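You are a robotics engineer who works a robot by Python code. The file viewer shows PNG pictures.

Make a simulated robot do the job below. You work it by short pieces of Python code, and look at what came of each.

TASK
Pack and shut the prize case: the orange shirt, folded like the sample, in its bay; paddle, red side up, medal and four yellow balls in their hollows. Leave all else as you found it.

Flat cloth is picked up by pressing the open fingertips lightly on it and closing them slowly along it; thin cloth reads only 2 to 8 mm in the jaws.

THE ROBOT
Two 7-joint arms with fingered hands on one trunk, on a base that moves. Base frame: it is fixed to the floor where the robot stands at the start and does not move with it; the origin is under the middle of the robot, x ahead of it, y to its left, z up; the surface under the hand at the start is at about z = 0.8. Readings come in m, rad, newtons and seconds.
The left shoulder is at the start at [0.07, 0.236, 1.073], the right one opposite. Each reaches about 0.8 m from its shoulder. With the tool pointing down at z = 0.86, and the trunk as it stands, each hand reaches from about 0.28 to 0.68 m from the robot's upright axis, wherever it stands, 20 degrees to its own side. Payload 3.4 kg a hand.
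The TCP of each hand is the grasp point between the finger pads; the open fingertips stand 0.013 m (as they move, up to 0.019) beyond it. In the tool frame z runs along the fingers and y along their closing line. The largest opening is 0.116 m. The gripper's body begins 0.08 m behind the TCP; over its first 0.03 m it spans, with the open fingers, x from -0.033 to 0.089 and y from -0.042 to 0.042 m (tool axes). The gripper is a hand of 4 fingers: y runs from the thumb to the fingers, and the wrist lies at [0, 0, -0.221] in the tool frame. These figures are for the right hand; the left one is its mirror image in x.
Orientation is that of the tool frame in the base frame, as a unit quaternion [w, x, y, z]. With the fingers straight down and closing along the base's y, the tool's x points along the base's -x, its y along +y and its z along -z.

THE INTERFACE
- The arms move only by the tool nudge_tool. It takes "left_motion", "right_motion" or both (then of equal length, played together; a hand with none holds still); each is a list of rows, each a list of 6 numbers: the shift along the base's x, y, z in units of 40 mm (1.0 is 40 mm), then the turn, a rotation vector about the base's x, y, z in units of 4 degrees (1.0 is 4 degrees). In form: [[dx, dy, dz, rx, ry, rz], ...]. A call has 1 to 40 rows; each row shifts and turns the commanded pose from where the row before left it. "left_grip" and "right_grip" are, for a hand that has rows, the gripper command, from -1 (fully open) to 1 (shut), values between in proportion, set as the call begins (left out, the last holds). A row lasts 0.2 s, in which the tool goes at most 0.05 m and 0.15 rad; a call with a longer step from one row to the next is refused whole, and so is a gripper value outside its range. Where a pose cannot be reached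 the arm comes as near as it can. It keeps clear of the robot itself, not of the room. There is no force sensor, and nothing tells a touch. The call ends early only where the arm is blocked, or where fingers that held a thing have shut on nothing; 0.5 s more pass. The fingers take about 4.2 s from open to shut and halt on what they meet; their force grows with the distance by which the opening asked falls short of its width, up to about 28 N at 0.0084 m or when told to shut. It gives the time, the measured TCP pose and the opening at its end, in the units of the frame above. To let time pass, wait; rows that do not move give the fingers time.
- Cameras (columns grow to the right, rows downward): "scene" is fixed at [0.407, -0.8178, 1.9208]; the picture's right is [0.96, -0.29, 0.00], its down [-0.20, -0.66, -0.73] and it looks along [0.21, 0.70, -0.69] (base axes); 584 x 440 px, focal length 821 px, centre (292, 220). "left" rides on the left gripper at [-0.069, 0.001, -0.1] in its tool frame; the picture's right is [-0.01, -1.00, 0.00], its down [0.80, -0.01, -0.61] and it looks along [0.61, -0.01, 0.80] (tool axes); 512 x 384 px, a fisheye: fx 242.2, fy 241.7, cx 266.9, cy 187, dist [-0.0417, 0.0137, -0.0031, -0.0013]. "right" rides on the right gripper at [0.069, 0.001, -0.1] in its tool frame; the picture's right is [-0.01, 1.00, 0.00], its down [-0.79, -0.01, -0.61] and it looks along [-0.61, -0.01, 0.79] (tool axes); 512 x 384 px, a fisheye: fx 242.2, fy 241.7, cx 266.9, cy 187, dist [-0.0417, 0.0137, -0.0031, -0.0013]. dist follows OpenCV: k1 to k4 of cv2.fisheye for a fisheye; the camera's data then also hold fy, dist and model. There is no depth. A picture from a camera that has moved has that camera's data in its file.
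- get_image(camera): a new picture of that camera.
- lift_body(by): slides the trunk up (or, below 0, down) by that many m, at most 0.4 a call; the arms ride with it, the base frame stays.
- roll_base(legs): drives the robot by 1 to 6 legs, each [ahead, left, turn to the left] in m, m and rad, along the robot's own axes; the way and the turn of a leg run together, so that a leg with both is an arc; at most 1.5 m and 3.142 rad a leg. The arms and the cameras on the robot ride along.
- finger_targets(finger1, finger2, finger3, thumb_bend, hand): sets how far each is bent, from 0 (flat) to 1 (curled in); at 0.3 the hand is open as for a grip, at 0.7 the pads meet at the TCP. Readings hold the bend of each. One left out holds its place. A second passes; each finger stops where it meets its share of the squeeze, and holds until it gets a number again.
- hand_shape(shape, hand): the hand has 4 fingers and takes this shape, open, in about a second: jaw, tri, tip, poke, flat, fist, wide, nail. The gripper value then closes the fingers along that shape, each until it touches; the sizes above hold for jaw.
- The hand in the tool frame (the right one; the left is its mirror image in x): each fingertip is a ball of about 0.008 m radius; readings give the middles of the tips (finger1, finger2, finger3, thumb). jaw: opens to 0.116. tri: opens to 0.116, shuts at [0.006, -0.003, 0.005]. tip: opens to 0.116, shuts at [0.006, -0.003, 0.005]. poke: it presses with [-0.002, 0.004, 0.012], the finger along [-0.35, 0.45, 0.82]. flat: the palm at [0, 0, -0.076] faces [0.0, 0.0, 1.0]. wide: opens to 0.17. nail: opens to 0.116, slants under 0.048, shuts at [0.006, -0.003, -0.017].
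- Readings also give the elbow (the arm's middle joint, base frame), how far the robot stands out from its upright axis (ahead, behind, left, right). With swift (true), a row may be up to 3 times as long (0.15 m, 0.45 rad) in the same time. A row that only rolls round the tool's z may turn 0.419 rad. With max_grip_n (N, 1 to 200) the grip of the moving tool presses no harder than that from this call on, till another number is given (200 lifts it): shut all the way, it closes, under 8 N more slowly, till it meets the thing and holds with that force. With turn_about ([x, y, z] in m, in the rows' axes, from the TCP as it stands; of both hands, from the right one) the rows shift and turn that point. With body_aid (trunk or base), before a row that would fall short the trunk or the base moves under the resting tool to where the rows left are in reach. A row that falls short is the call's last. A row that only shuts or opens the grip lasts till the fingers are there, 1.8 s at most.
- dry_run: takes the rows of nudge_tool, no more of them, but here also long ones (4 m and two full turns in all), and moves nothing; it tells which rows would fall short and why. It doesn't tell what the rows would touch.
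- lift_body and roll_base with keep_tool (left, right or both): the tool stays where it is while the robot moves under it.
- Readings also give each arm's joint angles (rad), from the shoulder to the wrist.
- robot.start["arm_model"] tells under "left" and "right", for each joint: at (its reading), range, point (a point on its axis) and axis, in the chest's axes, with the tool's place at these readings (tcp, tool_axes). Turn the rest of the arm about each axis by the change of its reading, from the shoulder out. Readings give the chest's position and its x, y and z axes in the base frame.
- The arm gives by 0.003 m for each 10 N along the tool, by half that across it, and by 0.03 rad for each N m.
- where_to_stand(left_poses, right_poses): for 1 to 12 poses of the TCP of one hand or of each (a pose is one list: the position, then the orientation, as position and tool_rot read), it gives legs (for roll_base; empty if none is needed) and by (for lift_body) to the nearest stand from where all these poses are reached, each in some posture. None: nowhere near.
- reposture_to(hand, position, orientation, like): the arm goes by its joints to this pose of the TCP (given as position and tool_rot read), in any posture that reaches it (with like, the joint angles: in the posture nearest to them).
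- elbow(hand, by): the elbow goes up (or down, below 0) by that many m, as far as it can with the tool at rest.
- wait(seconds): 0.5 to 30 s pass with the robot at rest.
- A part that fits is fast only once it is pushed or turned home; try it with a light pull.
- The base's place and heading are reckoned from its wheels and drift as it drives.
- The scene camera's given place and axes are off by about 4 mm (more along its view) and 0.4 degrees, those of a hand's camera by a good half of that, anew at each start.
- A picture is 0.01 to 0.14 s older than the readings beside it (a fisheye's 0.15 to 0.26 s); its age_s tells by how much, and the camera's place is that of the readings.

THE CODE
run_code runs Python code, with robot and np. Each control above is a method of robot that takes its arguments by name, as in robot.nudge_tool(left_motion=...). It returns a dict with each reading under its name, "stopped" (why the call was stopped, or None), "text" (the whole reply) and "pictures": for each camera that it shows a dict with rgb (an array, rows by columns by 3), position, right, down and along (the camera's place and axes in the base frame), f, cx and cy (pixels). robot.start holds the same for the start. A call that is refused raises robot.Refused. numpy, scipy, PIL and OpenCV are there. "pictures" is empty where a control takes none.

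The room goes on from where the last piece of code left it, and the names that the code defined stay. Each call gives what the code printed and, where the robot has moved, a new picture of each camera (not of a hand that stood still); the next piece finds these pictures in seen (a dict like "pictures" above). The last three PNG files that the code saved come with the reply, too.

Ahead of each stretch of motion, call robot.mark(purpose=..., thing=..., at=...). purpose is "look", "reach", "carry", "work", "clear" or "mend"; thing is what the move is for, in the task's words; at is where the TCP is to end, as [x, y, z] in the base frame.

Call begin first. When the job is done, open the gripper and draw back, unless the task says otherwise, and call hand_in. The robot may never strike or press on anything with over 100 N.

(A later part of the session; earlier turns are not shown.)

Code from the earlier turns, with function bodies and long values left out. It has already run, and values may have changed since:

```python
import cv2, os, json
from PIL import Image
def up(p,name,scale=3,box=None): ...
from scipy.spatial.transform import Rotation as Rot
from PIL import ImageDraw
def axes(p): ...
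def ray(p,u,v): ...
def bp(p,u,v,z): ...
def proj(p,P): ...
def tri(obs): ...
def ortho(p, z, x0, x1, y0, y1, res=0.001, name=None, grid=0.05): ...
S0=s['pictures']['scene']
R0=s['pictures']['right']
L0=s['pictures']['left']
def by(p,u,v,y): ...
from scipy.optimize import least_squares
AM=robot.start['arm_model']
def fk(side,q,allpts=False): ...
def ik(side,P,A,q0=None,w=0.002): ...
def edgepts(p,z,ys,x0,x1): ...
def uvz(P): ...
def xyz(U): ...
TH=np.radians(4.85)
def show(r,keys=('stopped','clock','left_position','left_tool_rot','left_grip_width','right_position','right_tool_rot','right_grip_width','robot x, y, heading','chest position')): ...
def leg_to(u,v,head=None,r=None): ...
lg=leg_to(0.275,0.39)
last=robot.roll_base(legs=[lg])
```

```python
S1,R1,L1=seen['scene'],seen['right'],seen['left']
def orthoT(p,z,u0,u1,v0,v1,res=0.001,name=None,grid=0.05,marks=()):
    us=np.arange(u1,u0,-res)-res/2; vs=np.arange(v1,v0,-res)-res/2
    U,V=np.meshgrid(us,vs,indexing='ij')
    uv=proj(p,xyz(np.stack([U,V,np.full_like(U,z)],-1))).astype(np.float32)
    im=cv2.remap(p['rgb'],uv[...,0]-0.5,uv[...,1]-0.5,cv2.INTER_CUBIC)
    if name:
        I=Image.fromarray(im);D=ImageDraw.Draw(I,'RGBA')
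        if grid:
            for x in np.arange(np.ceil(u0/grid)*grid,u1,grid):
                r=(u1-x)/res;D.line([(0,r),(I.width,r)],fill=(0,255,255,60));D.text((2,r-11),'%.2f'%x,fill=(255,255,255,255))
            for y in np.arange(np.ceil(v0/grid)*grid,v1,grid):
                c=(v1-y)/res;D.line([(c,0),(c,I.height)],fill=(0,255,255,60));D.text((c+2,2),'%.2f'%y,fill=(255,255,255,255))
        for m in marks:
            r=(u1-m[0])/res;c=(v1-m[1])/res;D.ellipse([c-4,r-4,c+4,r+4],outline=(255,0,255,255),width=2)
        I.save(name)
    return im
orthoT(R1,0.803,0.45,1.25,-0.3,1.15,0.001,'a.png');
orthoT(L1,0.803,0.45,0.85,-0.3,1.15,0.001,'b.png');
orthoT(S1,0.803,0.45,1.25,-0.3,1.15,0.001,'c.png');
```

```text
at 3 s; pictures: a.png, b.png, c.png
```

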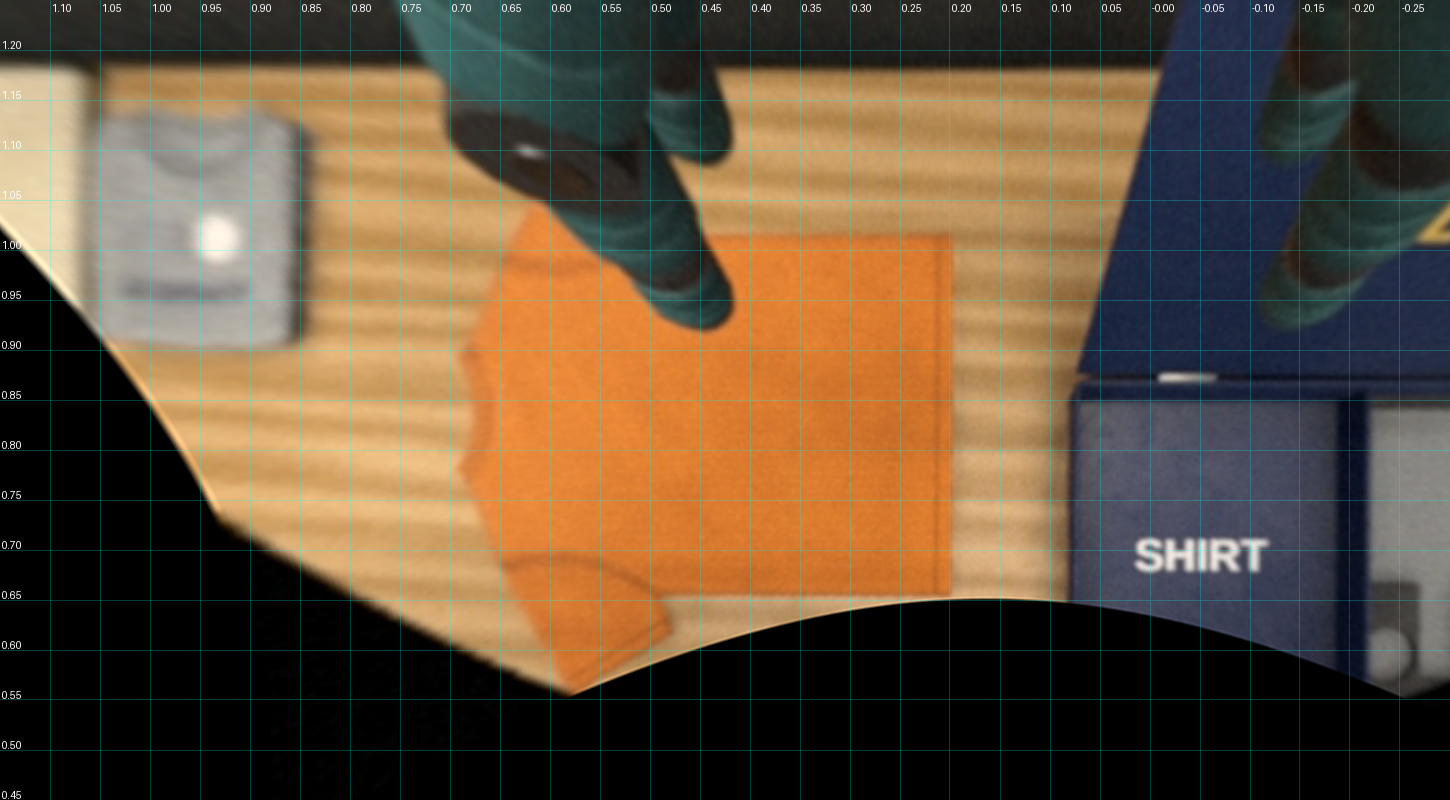

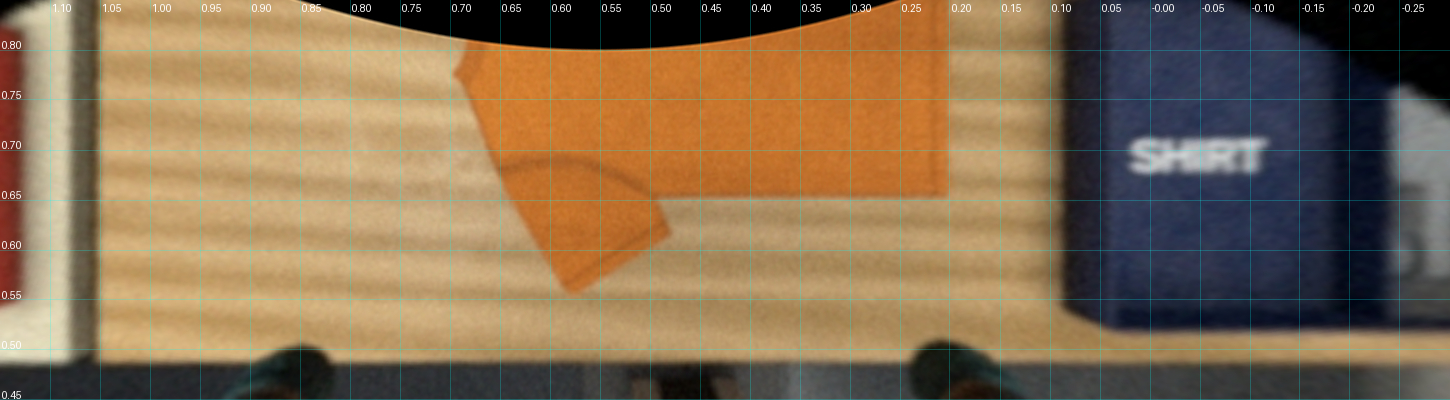

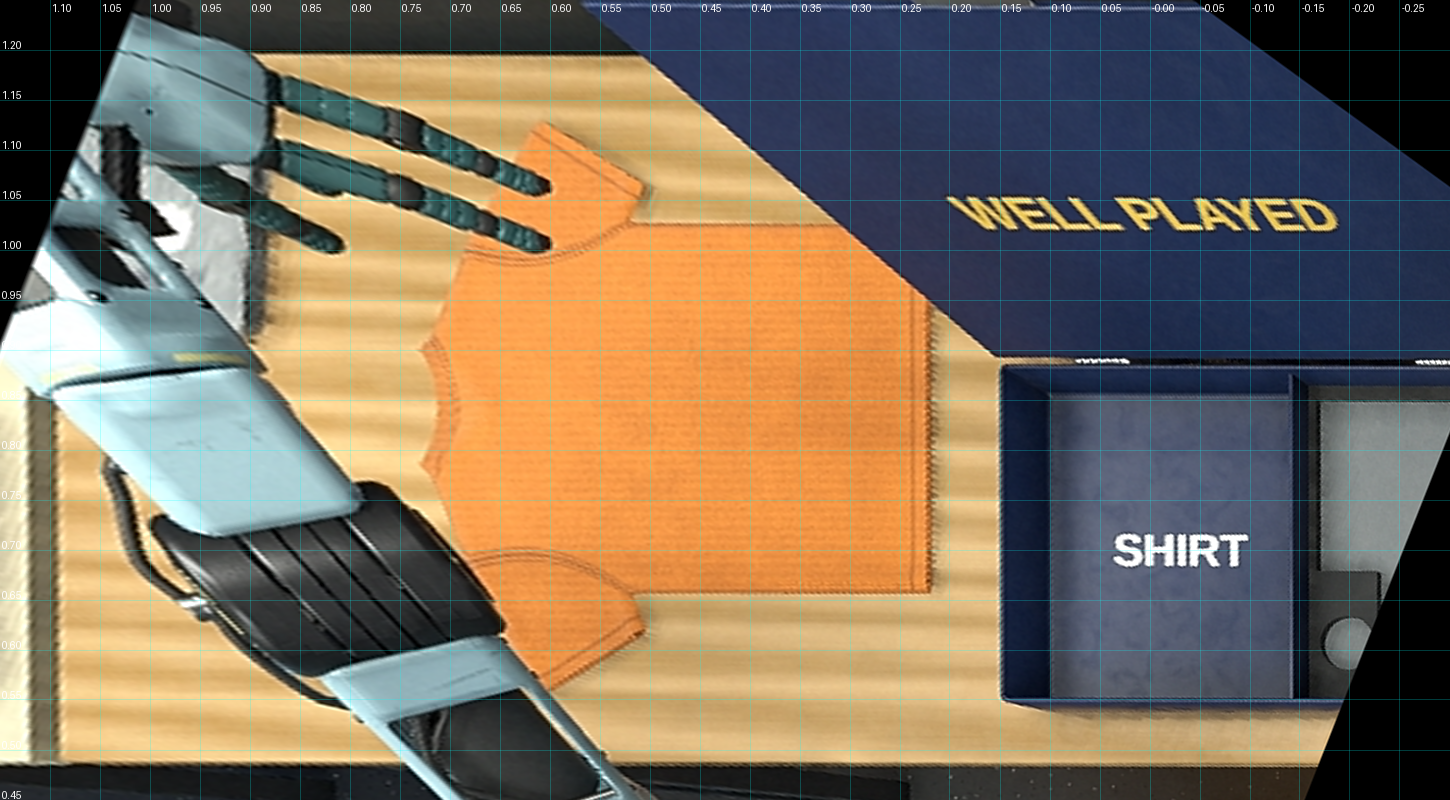

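```python
from scipy.interpolate import CubicSpline, PchipInterpolator
from scipy.spatial.transform import Slerp
Rz=lambda a:Rot.from_euler('z',a,degrees=True).as_matrix()
Ry=lambda a:Rot.from_euler('y',a,degrees=True).as_matrix()
Rx=lambda a:Rot.from_euler('x',a,degrees=True).as_matrix()
RT=Rz(np.degrees(TH))
RD=np.array([[-1,0,0],[0,1,0],[0,0,-1.]])
def ori(yaw=0,tilt=0,roll=0,spin=0):
    # table frame orientation: spin about vertical, then tilt (pointing ahead +), roll (pointing left +), then yaw
    return Rz(yaw)@Rx(roll)@Ry(-tilt)@Rz(spin)@RD
def q2R(q): return Rot.from_quat([q[1],q[2],q[3],q[0]]).as_matrix()
def R2q(R):
    q=Rot.from_matrix(R).as_quat();return [q[3],q[0],q[1],q[2]]
def meas(side,r=None):
    r=r or last
    return uvz(r[side+'_position']),RT.T@q2R(r[side+'_tool_rot'])
cmd={}
def sync(*sides):
    for sd in sides or ('left','right'): cmd[sd]=meas(sd)
sync()
def rows_of(side,poses):
    P,R=cmd[side];rows=[]
    for p,r in poses:
        d=RT@(np.asarray(p)-P)/0.04; w=RT@Rot.from_matrix(r@R.T).as_rotvec()/np.radians(4)
        rows.append([float(x) for x in np.r_[d,w]]);P,R=np.asarray(p,float),r
    return rows
def path(side,wps,n=None,vmax=0.04,wmax=0.12,ease=True,start=None):
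    # smooth path through waypoints [(P,R)], n rows
    P0,R0_=start or cmd[side]
    Ps=np.array([P0]+[np.asarray(w[0],float) for w in wps]);Rs=[R0_]+[w[1] for w in wps]
    seg=[max(np.linalg.norm(Ps[i+1]-Ps[i])/vmax,Rot.from_matrix(Rs[i+1]@Rs[i].T).magnitude()/wmax,1e-3) for i in range(len(wps))]
    t=np.r_[0,np.cumsum(seg)]
    if n is None: n=int(np.ceil(t[-1]*(1.25 if ease else 1)))+1
    f=PchipInterpolator(t,Ps) if len(Ps)>2 else (lambda x:Ps[0]+(Ps[1]-Ps[0])*x/t[-1])
    sl=Slerp(t,Rot.from_matrix(Rs))
    s_=np.arange(1,n+1)/n
    if ease:
        a=0.2;v=1/(1-a)
        s_=np.where(s_<a,v*s_**2/(2*a),np.where(s_>1-a,1-v*(1-s_)**2/(2*a),v*(s_-a/2)))
    return [(np.array(f(x*t[-1])),sl(min(x*t[-1],t[-1])).as_matrix()) for x in s_]
def gv(w): return float(np.clip(1-2*w/0.116,-1,1))
def report(r):
    out='t=%.1f stopped=%s'%(r['clock'],r['stopped'])
    for sd in ('left','right'):
        P,R=meas(sd,r)
        out+='\n %s uvz %s err(mm) %s rot err %.1f w %.4f'%(sd,P,np.round((P-cmd[sd][0])*1000,1),np.degrees(Rot.from_matrix(R@cmd[sd][1].T).magnitude()),r[sd+'_grip_width'])
    print(out)
def go(L=None,R=None,lw=None,rw=None,dry=False,quiet=False,**kw):
    global last
    a={}
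    if L is not None and R is not None:
        n=max(len(L),len(R));L=L+[L[-1]]*(n-len(L));R=R+[R[-1]]*(n-len(R))
    if L is not None: a['left_motion']=rows_of('left',L)
    if R is not None: a['right_motion']=rows_of('right',R)
    if dry:
        r=robot.dry_run(**a);print(r['text']);return r
    if lw is not None: a['left_grip']=gv(lw)
    if rw is not None: a['right_grip']=gv(rw)
    r=robot.nudge_tool(**a,**kw);last=r
    if L is not None: cmd['left']=(np.asarray(L[-1][0],float),L[-1][1])
    if R is not None: cmd['right']=(np.asarray(R[-1][0],float),R[-1][1])
    if not quiet: report(r)
    if r['stopped']: print(r['text'])
    return r
def hold(side,n=1): return [cmd[side]]*n
def tcp_for(pin,R,xoff,zoff=0.005):
    # TCP such that the tool point (xoff,0,zoff) is at pin
    return np.asarray(pin,float)-R@np.array([xoff,0,zoff])
def mark(p,t,at): robot.mark(purpose=p,thing=t,at=[float(x) for x in xyz(at)])
# near fold pinches (inner finger pair = tool x -0.019)
pinL=np.array([0.585,0.549,0.803]);pinR=np.array([0.665,0.238,0.803])
oL=ori(31,-6);oR=ori(0,-6)
hv=np.array([0,0,0.07])
Lp=path('left',[(tcp_for(pinL+hv,oL,-0.019),oL)],n=14)
Rp=path('right',[(tcp_for(pinR+hv,oR,-0.019),oR)],n=14)
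def arc(pin,uf,yaw0,yaw1,t0,t1,xoff,n,hfac=0.75,z0=0.812,z1=0.822,spin=0,dv=0):
    out=[];rho=uf-pin[0]
    for k in range(1,n+1):
        s_=k/n;s_=s_*s_*(3-2*s_)*0.5+0.5*s_;a=np.pi*s_
        p=np.array([uf-rho*np.cos(a),pin[1]+dv*s_,z0+(z1-z0)*s_+hfac*abs(rho)*np.sin(a)])
        o=ori(yaw0+(yaw1-yaw0)*s_,t0+(t1-t0)*s_,spin=spin);out.append((tcp_for(p,o,xoff),o))
    return out
La=arc(pinL,0.7345,31,-31,-6,-6,-0.019,20);Ra=arc(pinR,0.7345,0,0,-6,-6,-0.019,20)
go(Lp+[(tcp_for(pinL+[0,0,.01],oL,-0.019),oL)]+La,Rp+[(tcp_for(pinR+[0,0,.01],oR,-0.019),oR)]+Ra,dry=True);
```

```text
every row is in reach
left fingertips at the last pose, as now bent (base frame): [[0.861, 0.681, 0.823], [0.827, 0.697, 0.827], [0.769, 0.579, 0.827], [0.803, 0.562, 0.823]]
right fingertips at the last pose, as now bent (base frame): [[0.736, 0.367, 0.827], [0.774, 0.37, 0.823], [0.785, 0.239, 0.823], [0.747, 0.235, 0.827]]
at 3 s; pictures: scene
```

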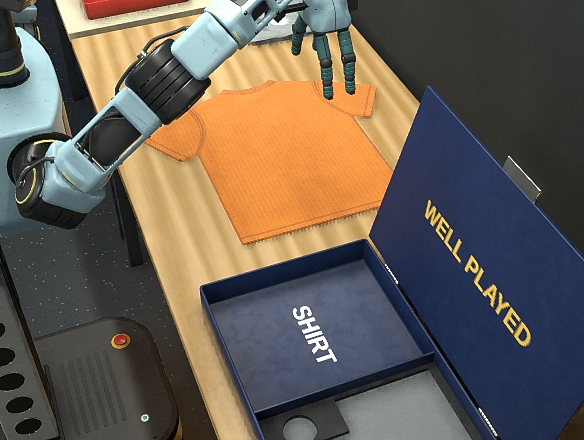

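```python
mark('reach','orange shirt, near sleeve and hem corner',tcp_for(pinL+[0,0,.008],oL,-0.019))
hv=np.array([0,0,0.05])
Lp=path('left',[(tcp_for(pinL+hv,oL,-0.019),oL)],n=14)
Rp=path('right',[(tcp_for(pinR+hv,oR,-0.019),oR)],n=14)
r=go(Lp,Rp,lw=0.045,rw=0.045);print(r['text'])
```

```text
t=7.3 stopped=None
 left uvz [0.5676 0.5395 0.8604] err(mm) [-1.6  0.   0.4] rot err 0.3 w 0.0451
 right uvz [0.6447 0.2379 0.8604] err(mm) [-1.9 -0.1  0.4] rot err 0.2 w 0.0447
clock: 7.3
left_position: [0.52, 0.5856, 0.8604]
left_tool_rot: [-0.051, -0.308, 0.95, -0.014]
left_grip_width: 0.0451
left_shape: jaw
left_bend: [0.55, 0.55, 0.54, 0.55]
left_fingertips: [[-0.0189, 0.0309, 0.0041], [0.0186, 0.0311, 0.0036], [0.0188, -0.0315, 0.0033], [-0.0189, -0.0302, 0.0046]]
left_joint angles: [2.25, 0.88, -2.204, 2.419, -1.236, 1.189, 0.293]
left_elbow: [0.427, 0.864, 1.181]
right_position: [0.6223, 0.2916, 0.8604]
right_tool_rot: [-0.051, -0.042, 0.998, -0.003]
right_grip_width: 0.0447
right_shape: jaw
right_bend: [0.54, 0.54, 0.54, 0.55]
right_fingertips: [[0.0191, 0.0302, 0.0055], [-0.0193, 0.0311, 0.0053], [-0.019, -0.0307, 0.0053], [0.0187, -0.0313, 0.0049]]
right_joint angles: [2.278, 0.7, -2.311, 2.114, -1.108, 1.171, 2.665]
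right_elbow: [0.522, 0.042, 1.203]
left joints allow a turn about the tool's z of: [3.316, -2.793]
right joints allow a turn about the tool's z of: [0.349, -5.76]
trunk travel left (down, up): [-0.579, 0.361]
robot x, y, heading: [0.2339, 0.4095, 0.092]
stands out: [0.45, 0.26, 0.5, 0.47]
chest position: [0.2382, 0.414, 1.0732]
chest axes: [[0.9961, 0.0881, -0.0023], [-0.0881, 0.9961, -0.0001], [0.0023, 0.0003, 1.0]]
at 7 s; pictures: scene, right, left
```

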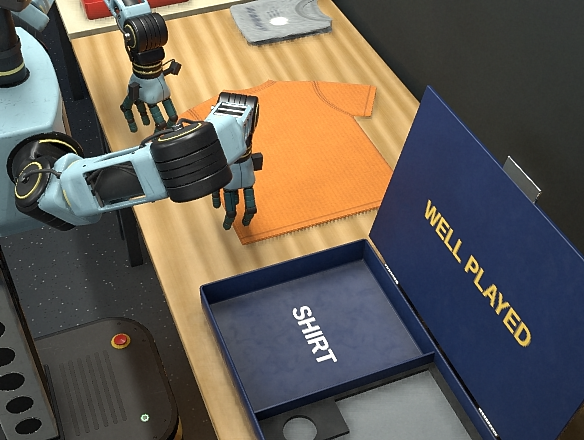

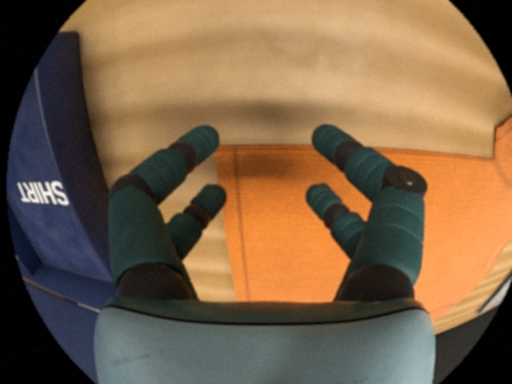

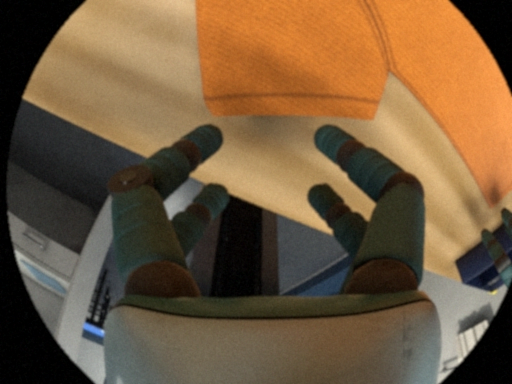

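```python
S2,R2,L2=seen['scene'],seen['right'],seen['left']
def tips(side,r=None):
    r=r or last;P,R=meas(side,r);return P+np.array(r[side+'_fingertips'])@R.T
print(tips('left'),tips('right'),sep='\n')
a=orthoT(R2,0.803,0.58,0.76,0.12,0.52,0.0004,'a.png',0.02,marks=tips('right'))
b=orthoT(L2,0.803,0.52,0.72,0.40,0.68,0.0004,'b.png',0.02,marks=tips('left'))
A=orthoT(L1,0.803,0.52,0.72,0.40,0.68,0.0004,'c.png',0.02)
```

```text
[[0.5674 0.5755 0.8545]
 [0.5354 0.5564 0.8589]
 [0.5676 0.5027 0.859 ]
 [0.5989 0.5231 0.8537]]
[[0.6252 0.2681 0.8568]
 [0.6634 0.269  0.8531]
 [0.6631 0.2072 0.8532]
 [0.6256 0.2066 0.8575]]
at 7 s; pictures: a.png, b.png, c.png
```

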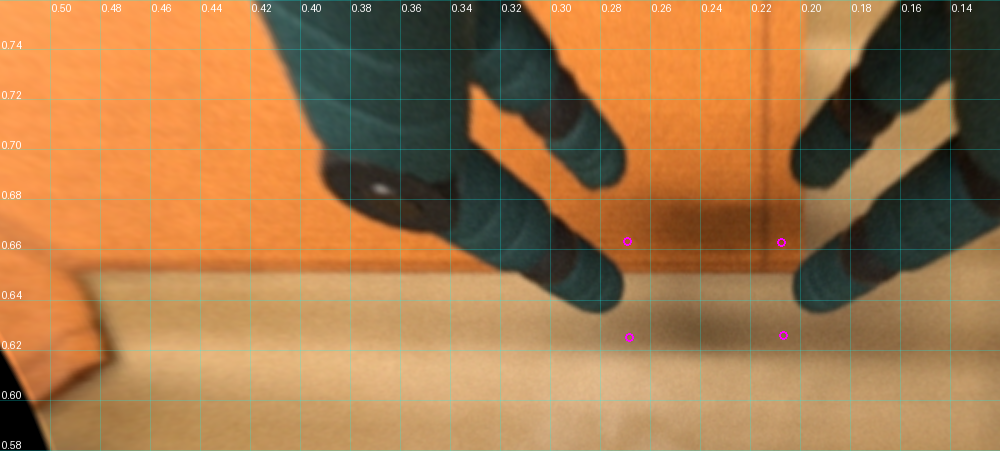

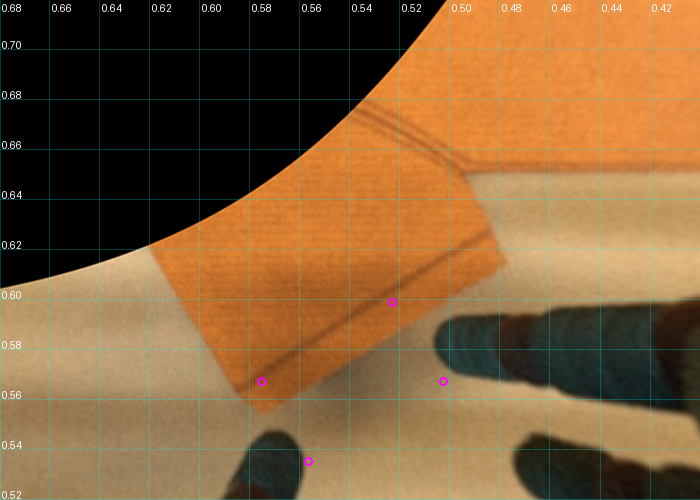

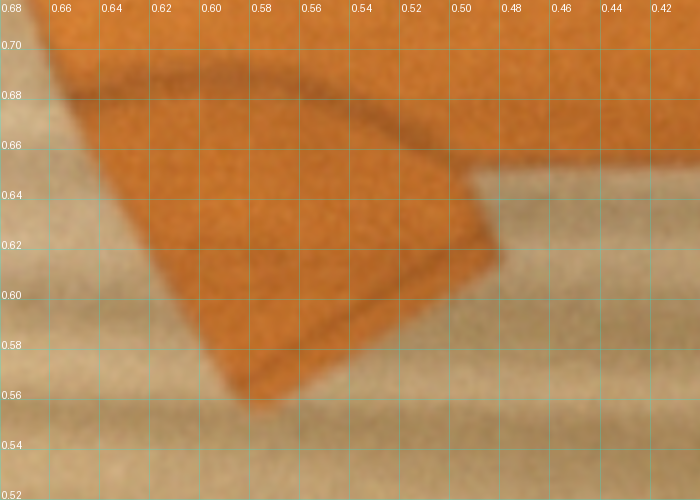

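```python
PL=cmd['left'][0]+[0.002,-0.003,-0.0445];PR=cmd['right'][0]+[0.001,0.001,-0.0435]
r=go(path('left',[(PL,oL)],n=6),path('right',[(PR,oR)],n=6))
print(tips('left'),tips('right'),sep='\n');print(r['left_fingertips'],r['right_fingertips'],r['left_bend'],r['right_bend'],r['chest position'])
```

```text
t=9.0 stopped=None
 left uvz [0.5691 0.5365 0.8169] err(mm) [-2.2 -0.   1.4] rot err 0.2 w 0.0451
 right uvz [0.6456 0.2382 0.8174] err(mm) [-2.  -0.8  0.9] rot err 0.2 w 0.0447
[[0.5689 0.5725 0.8109]
 [0.5369 0.5534 0.8152]
 [0.5691 0.4997 0.8155]
 [0.6004 0.5201 0.8104]]
[[0.6261 0.2684 0.8138]
 [0.6643 0.2692 0.8101]
 [0.664  0.2074 0.8102]
 [0.6265 0.2069 0.8145]]
[[-0.0189, 0.0309, 0.0041], [0.0186, 0.0311, 0.0036], [0.0188, -0.0315, 0.0033], [-0.0189, -0.0302, 0.0046]] [[0.0191, 0.0302, 0.0055], [-0.0193, 0.0311, 0.0053], [-0.019, -0.0307, 0.0053], [0.0187, -0.0313, 0.0049]] [0.54, 0.55, 0.54, 0.55] [0.54, 0.54, 0.54, 0.55] [0.2379, 0.4141, 1.0718]
at 9 s; pictures: scene, right, left
```

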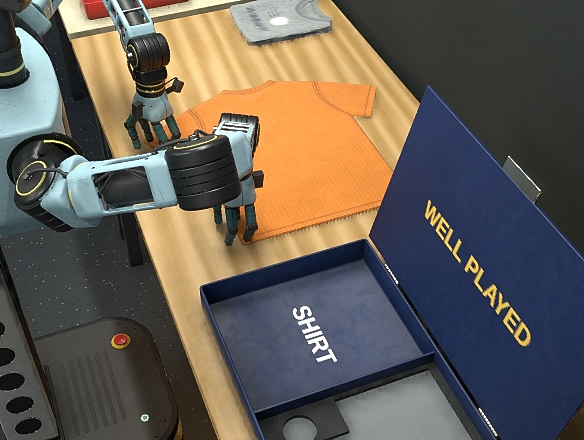

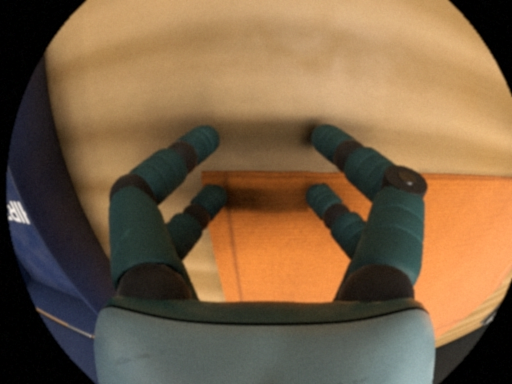

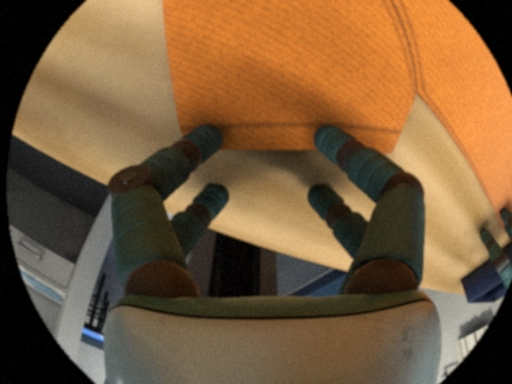

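```python
S3,R3,L3=seen['scene'],seen['right'],seen['left']
def zmatch(p,q,box,zs,res=0.0005,sig=1.5,shift=False):
    out=[]
    for z in zs:
        A=orthoT(p,z,*box,res).astype(np.float32);B=orthoT(q,z,*box,res).astype(np.float32)
        f=lambda I:(lambda g:cv2.GaussianBlur(g,(0,0),sig)-cv2.GaussianBlur(g,(0,0),8))(I[...,2]+I[...,1])
        A,B=f(A),f(B)
        if shift:
            m=10;c=cv2.matchTemplate(A,B[m:-m,m:-m],cv2.TM_CCOEFF_NORMED);out.append(c.max())
        else: out.append(np.corrcoef(A.ravel(),B.ravel())[0,1])
    i=int(np.argmax(out));return round(float(zs[i]),4),round(float(out[i]),3)
zs=np.arange(0.785,0.815,0.0005)
print('L pit',zmatch(L2,L3,(0.61,0.665,0.45,0.52),zs))
print('L side',zmatch(L2,L3,(0.63,0.67,0.3,0.44),zs))
print('L top',zmatch(L2,L3,(0.585,0.625,0.58,0.625),zs))
print('R hem',zmatch(R2,R3,(0.73,0.85,0.19,0.23),zs))
print('R side',zmatch(R2,R3,(0.635,0.655,0.38,0.45),zs))
print('L-R',zmatch(L2,R2,(0.60,0.66,0.46,0.50),zs), zmatch(L1,R2,(0.60,0.66,0.46,0.50),zs), zmatch(L1,L3,(0.61,0.665,0.45,0.52),zs))
orthoT(R3,0.802,0.58,0.76,0.12,0.52,0.0004,'a.png',0.02,marks=tips('right'))
orthoT(L3,0.802,0.52,0.72,0.40,0.68,0.0004,'b.png',0.02,marks=tips('left'));
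```

```text
L pit (0.7965, 0.875)
L side (0.7985, 0.914)
L top (0.7945, 0.955)
R hem (0.791, 0.469)
R side (0.8025, 0.981)
L-R (0.8, 0.6) (0.798, 0.688) (0.7985, 0.54)
at 9 s; pictures: a.png, b.png
```

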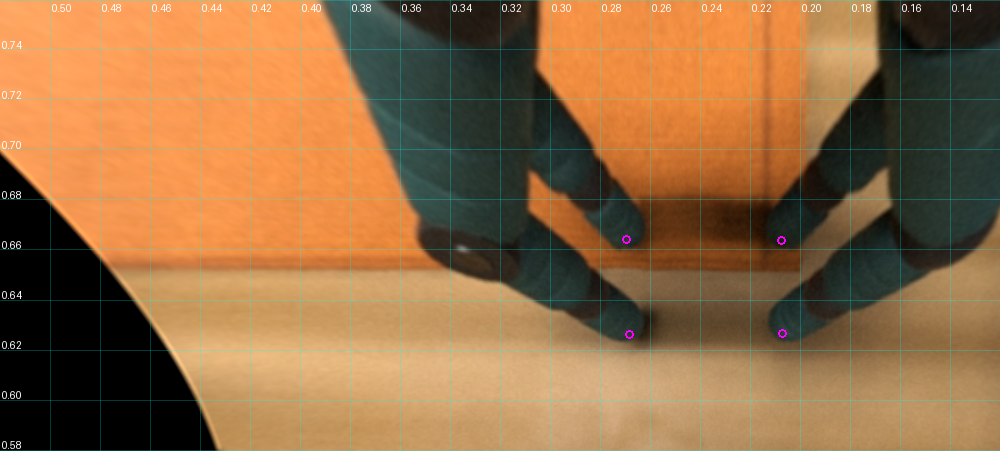

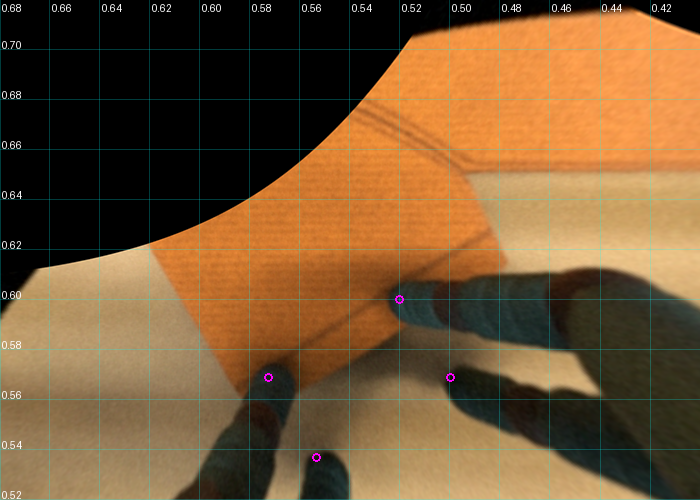

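```python
PL=cmd['left'][0]+[0,0,-0.0045];PR=cmd['right'][0]+[0,0,-0.004]
r=go(path('left',[(PL,oL)],n=2,ease=False),path('right',[(PR,oR)],n=2,ease=False))
print(tips('left'),tips('right'),sep='\n');print(r['left_fingertips'],r['right_fingertips'],r['left_bend'],r['right_bend'],r['chest position'])
```

```text
t=10.2 stopped=None
 left uvz [0.5692 0.5365 0.8162] err(mm) [-2.1 -0.   5.2] rot err 0.6 w 0.0455
 right uvz [0.6455 0.2383 0.8165] err(mm) [-2.2 -0.7  4. ] rot err 0.4 w 0.0449
[[0.5689 0.5724 0.809 ]
 [0.537  0.5533 0.8144]
 [0.5692 0.4997 0.8147]
 [0.5996 0.519  0.8102]]
[[0.6259 0.2685 0.8129]
 [0.6642 0.2694 0.8093]
 [0.6639 0.208  0.8106]
 [0.6264 0.207  0.8135]]
[[-0.0189, 0.0309, 0.0054], [0.0186, 0.0311, 0.0036], [0.0188, -0.0315, 0.0033], [-0.0174, -0.0307, 0.0044]] [[0.0191, 0.0302, 0.0055], [-0.0193, 0.0311, 0.0053], [-0.019, -0.0303, 0.0041], [0.0187, -0.0313, 0.0049]] [0.55, 0.55, 0.54, 0.54] [0.54, 0.54, 0.55, 0.55] [0.2361, 0.4136, 1.072]
at 10 s; pictures: scene
```

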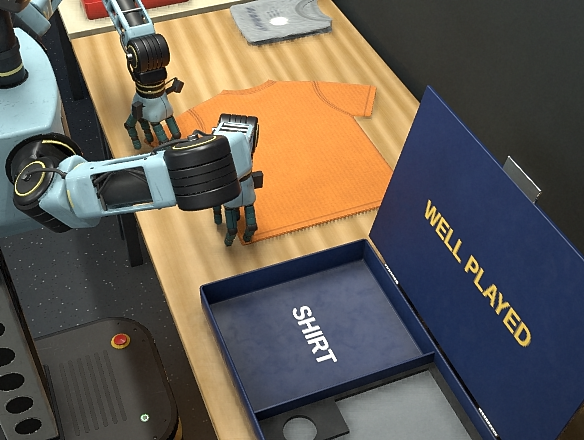

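```python
PL=cmd['left'][0]+[0,0,0.0028];PR=cmd['right'][0]+[0,0,0.0018]
r=go([(PL,oL)]*11,[(PR,oR)]*11,lw=0,rw=0)
print(tips('left'),tips('right'),sep='\n');print(r['left_fingertips'],r['right_fingertips'],r['left_bend'],r['right_bend'],r['chest position'])
up(robot.get_image(camera='right')['pictures']['right'],'a.png',2.5);up(robot.get_image(camera='left')['pictures']['left'],'b.png',2.5)
```

```text
t=14.9 stopped=None
 left uvz [0.5696 0.5363 0.8161] err(mm) [-1.7 -0.3  2.3] rot err 0.3 w 0.0033
 right uvz [0.646  0.2388 0.8168] err(mm) [-1.6 -0.2  2.5] rot err 0.3 w 0.0000
[[0.5786 0.5583 0.8109]
 [0.551  0.5312 0.8186]
 [0.5563 0.5229 0.8188]
 [0.5867 0.5438 0.8103]]
[[0.626  0.2458 0.8114]
 [0.6641 0.2529 0.8109]
 [0.6644 0.2374 0.8109]
 [0.627  0.2366 0.8142]]
[[-0.0195, 0.0142, 0.0033], [0.0187, 0.0053, -0.0007], [0.0185, -0.0046, -0.0009], [-0.019, -0.0024, 0.0039]] [[0.0194, 0.007, 0.0074], [-0.0186, 0.014, 0.0041], [-0.0189, -0.0015, 0.004], [0.0187, -0.0022, 0.0045]] [0.66, 0.72, 0.73, 0.7] [0.7, 0.66, 0.73, 0.7] [0.2376, 0.4139, 1.0718]
at 16 s; pictures: scene, right, left, a.png, b.png
```

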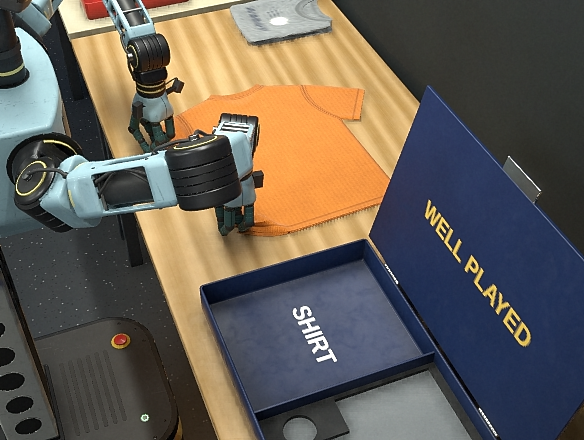

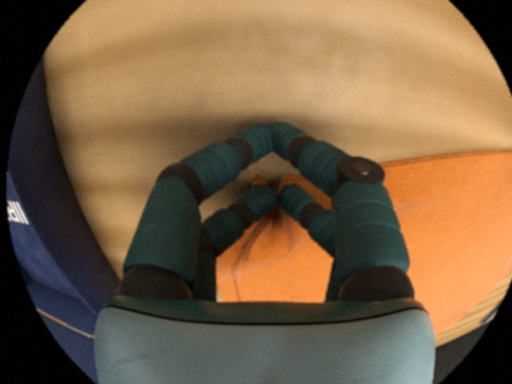

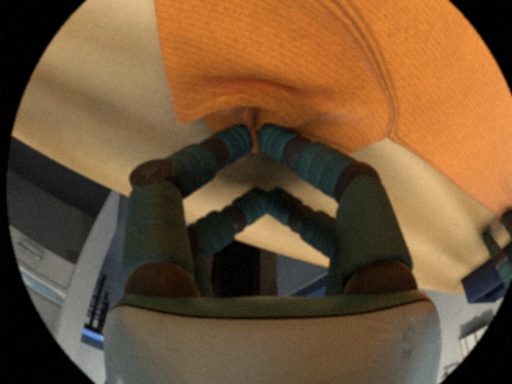

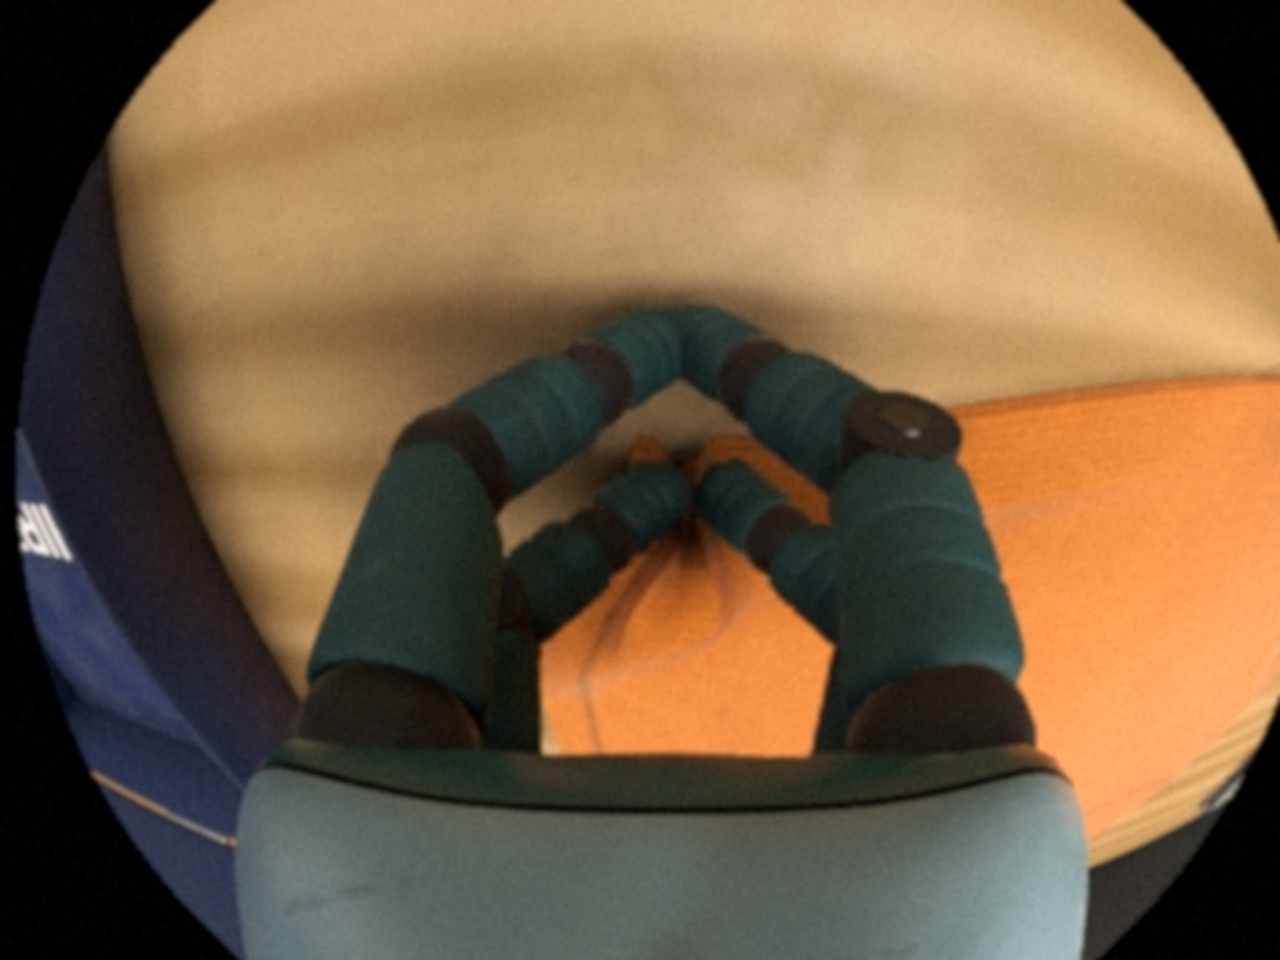

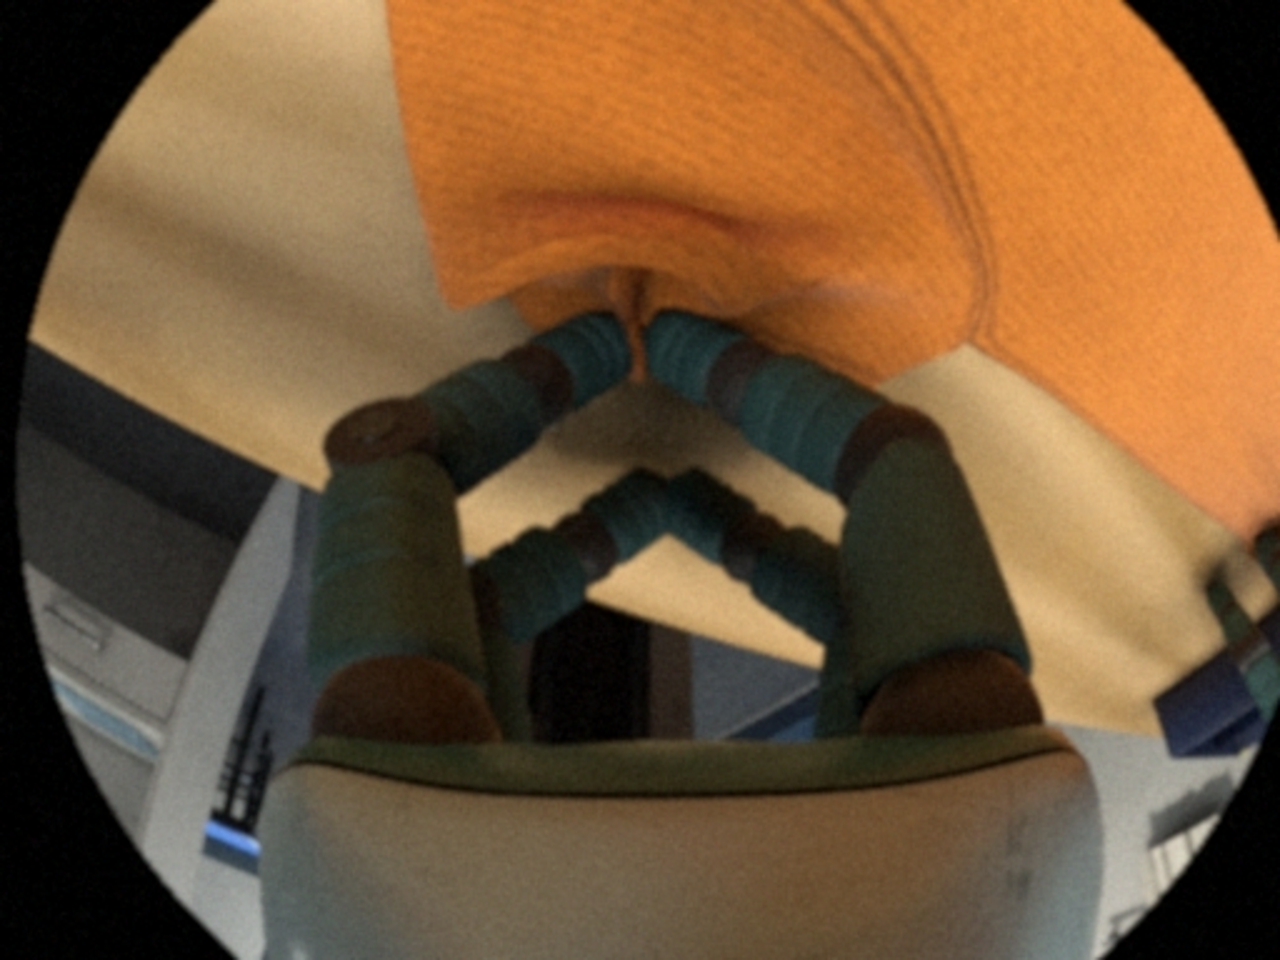

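```python
S4=seen['scene']
def sp(u,v,p=S0,z=0.803): return proj(p,xyz([u,v,z]))
pairs=[ # scene ortho coords (z=.803) -> hand-camera coords
 ((0.558,0.6065),(0.554,0.576,0.802)),((0.7825,0.7303),(0.778,0.694,0.802)),((0.9008,0.729),(0.896,0.692,0.802)),
 ((1.1299,0.6113),(1.115,0.575,0.802)),((0.657,0.220),(0.652,0.199,0.802)),((0.658,0.517),(0.652,0.492,0.802)),((0.618,0.505),(0.615,0.477,0.802)),
 ((0.6862,0.6848),(0.681,0.653,0.802)),((0.700,-0.031),(0.695,-0.051,0.804)),((0.607,-0.200),(0.596,-0.228,0.812))][:-1]
px=np.array([sp(*a) for a,b in pairs]);PW=xyz(np.array([b for a,b in pairs]))
def adj(p,x):
    q=dict(p);Rm=Rot.from_rotvec(x[:3]).as_matrix()
    for k in('right','down','along'): q[k]=Rm@np.array(p[k])
    q['position']=np.array(p['position'])+x[3:6];return q
f=lambda x:np.r_[(proj(adj(S0,x),PW)-px).ravel()/1.0,x[:3]/0.007,x[3:]/0.008]
sol=least_squares(f,np.zeros(6));XS=sol.x;print(np.degrees(XS[:3]),XS[3:],np.round(f(XS)[:-6],1))
def SC(p): 
    q=adj(S0,XS);q['rgb']=p['rgb'];return q
orthoT(SC(S4),0.802,0.45,1.2,0.0,1.1,0.0008,'a.png');
orthoT(SC(S0),0.802,0.45,1.2,0.0,1.1,0.0008,'b.png');
```

```text
[-0.4917  0.2475 -0.194 ] [ 0.0009 -0.0007 -0.0025] [-0.4  0.5  0.9  0.3  1.5 -0.  -0.8  0.6 -0.4 -0.3 -1.2 -0.7  0.4  0.1
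 -0.4 -0.1  0.5 -0.1]
at 16 s; pictures: a.png, b.png
```

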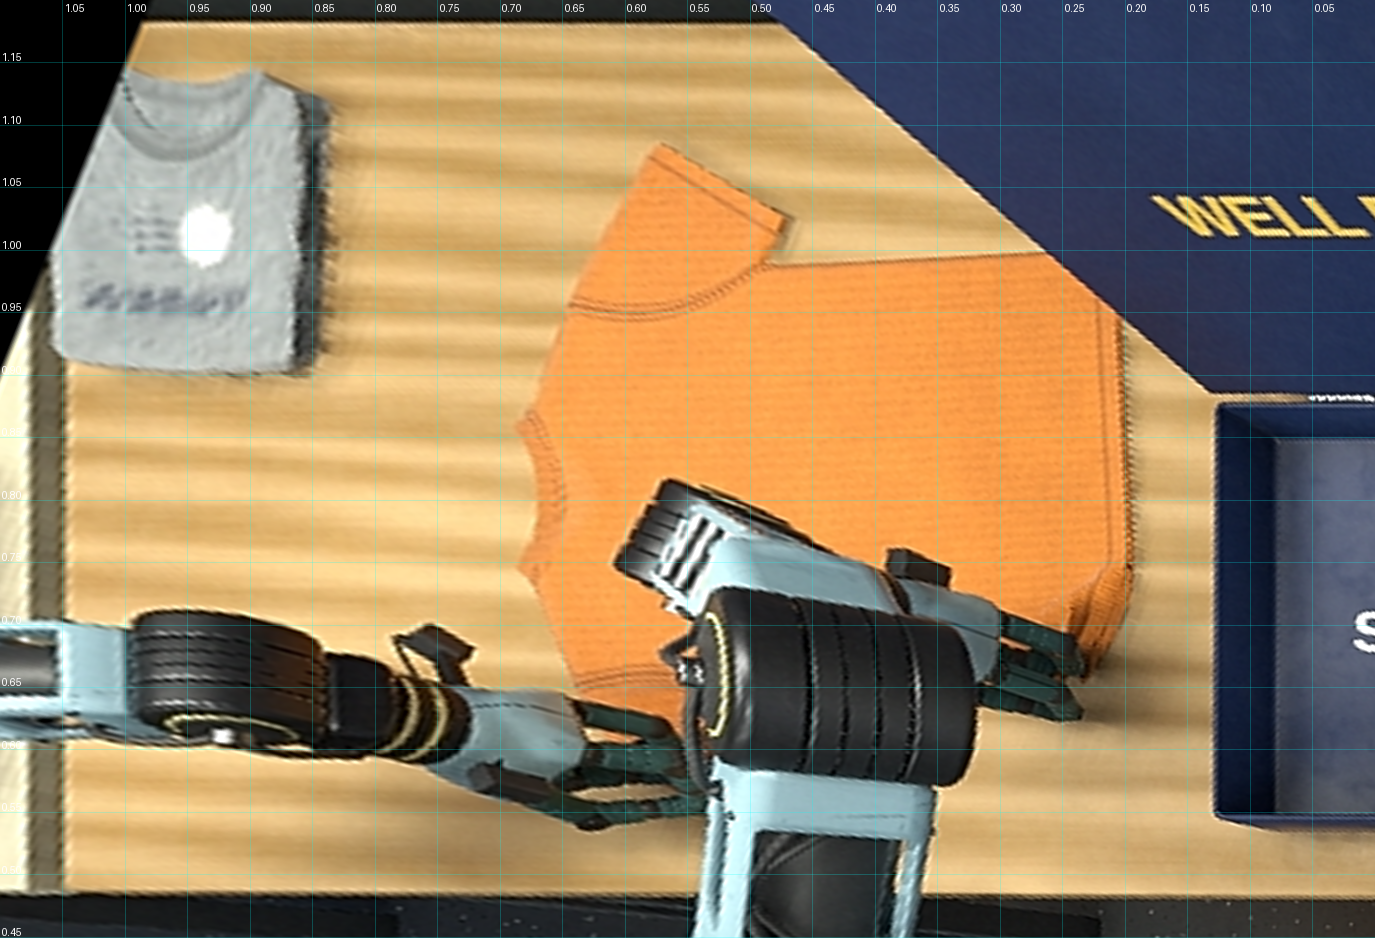

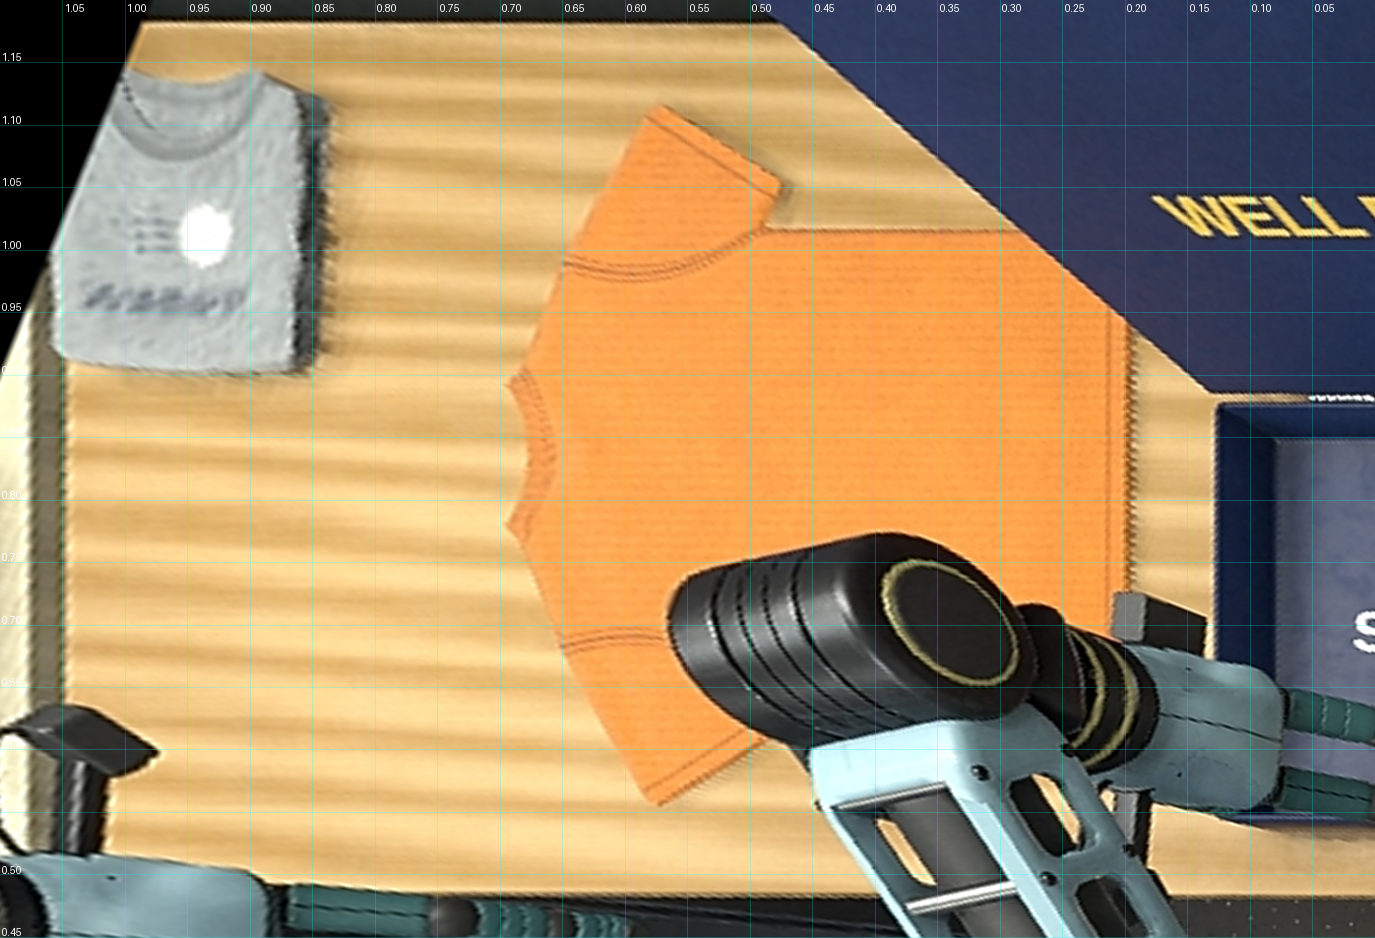

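```python
def arc2(p0,p1,h,o0,o1,xoff,n):
    out=[];sl=Slerp([0,1],Rot.from_matrix([o0,o1]));p0=np.asarray(p0,float);p1=np.asarray(p1,float)
    for k in range(1,n+1):
        s_=k/n;s_=s_*s_*(3-2*s_)*0.5+0.5*s_;a=np.pi*s_
        p=p0+(p1-p0)*(1-np.cos(a))/2+np.array([0,0,h*np.sin(a)])
        o=sl(s_).as_matrix();out.append((tcp_for(p,o,xoff),o))
    return out
def pin_of(side,xoff,zoff=0.005): return cmd[side][0]+cmd[side][1]@np.array([xoff,0,zoff])
pL0=pin_of('left',-0.019);pR0=pin_of('right',-0.019);print(pL0,pR0)
pL1=np.array([0.858,0.555,0.825]);pR1=np.array([0.793,0.238,0.823])
La=arc2(pL0,pL1,0.115,oL,ori(-28,-6),-0.019,24);Ra=arc2(pR0,pR1,0.058,oR,ori(0,-6),-0.019,24)
mark('work','orange shirt, fold the near side in',La[-1][0])
r=go(La[:17],Ra[:17])
up(robot.get_image(camera='scene')['pictures']['scene'],'a.png',4,(100,20,420,270))
```

```text
[0.587  0.546  0.8068] [0.666  0.239  0.8073]
t=21.0 stopped=None
 left uvz [0.7987 0.5577 0.9107] err(mm) [-2.1 -0.3  0.4] rot err 0.4 w 0.0031
 right uvz [0.7543 0.2382 0.8695] err(mm) [-1.9  0.   1. ] rot err 0.2 w 0.0000
at 22 s; pictures: scene, right, left, a.png
```

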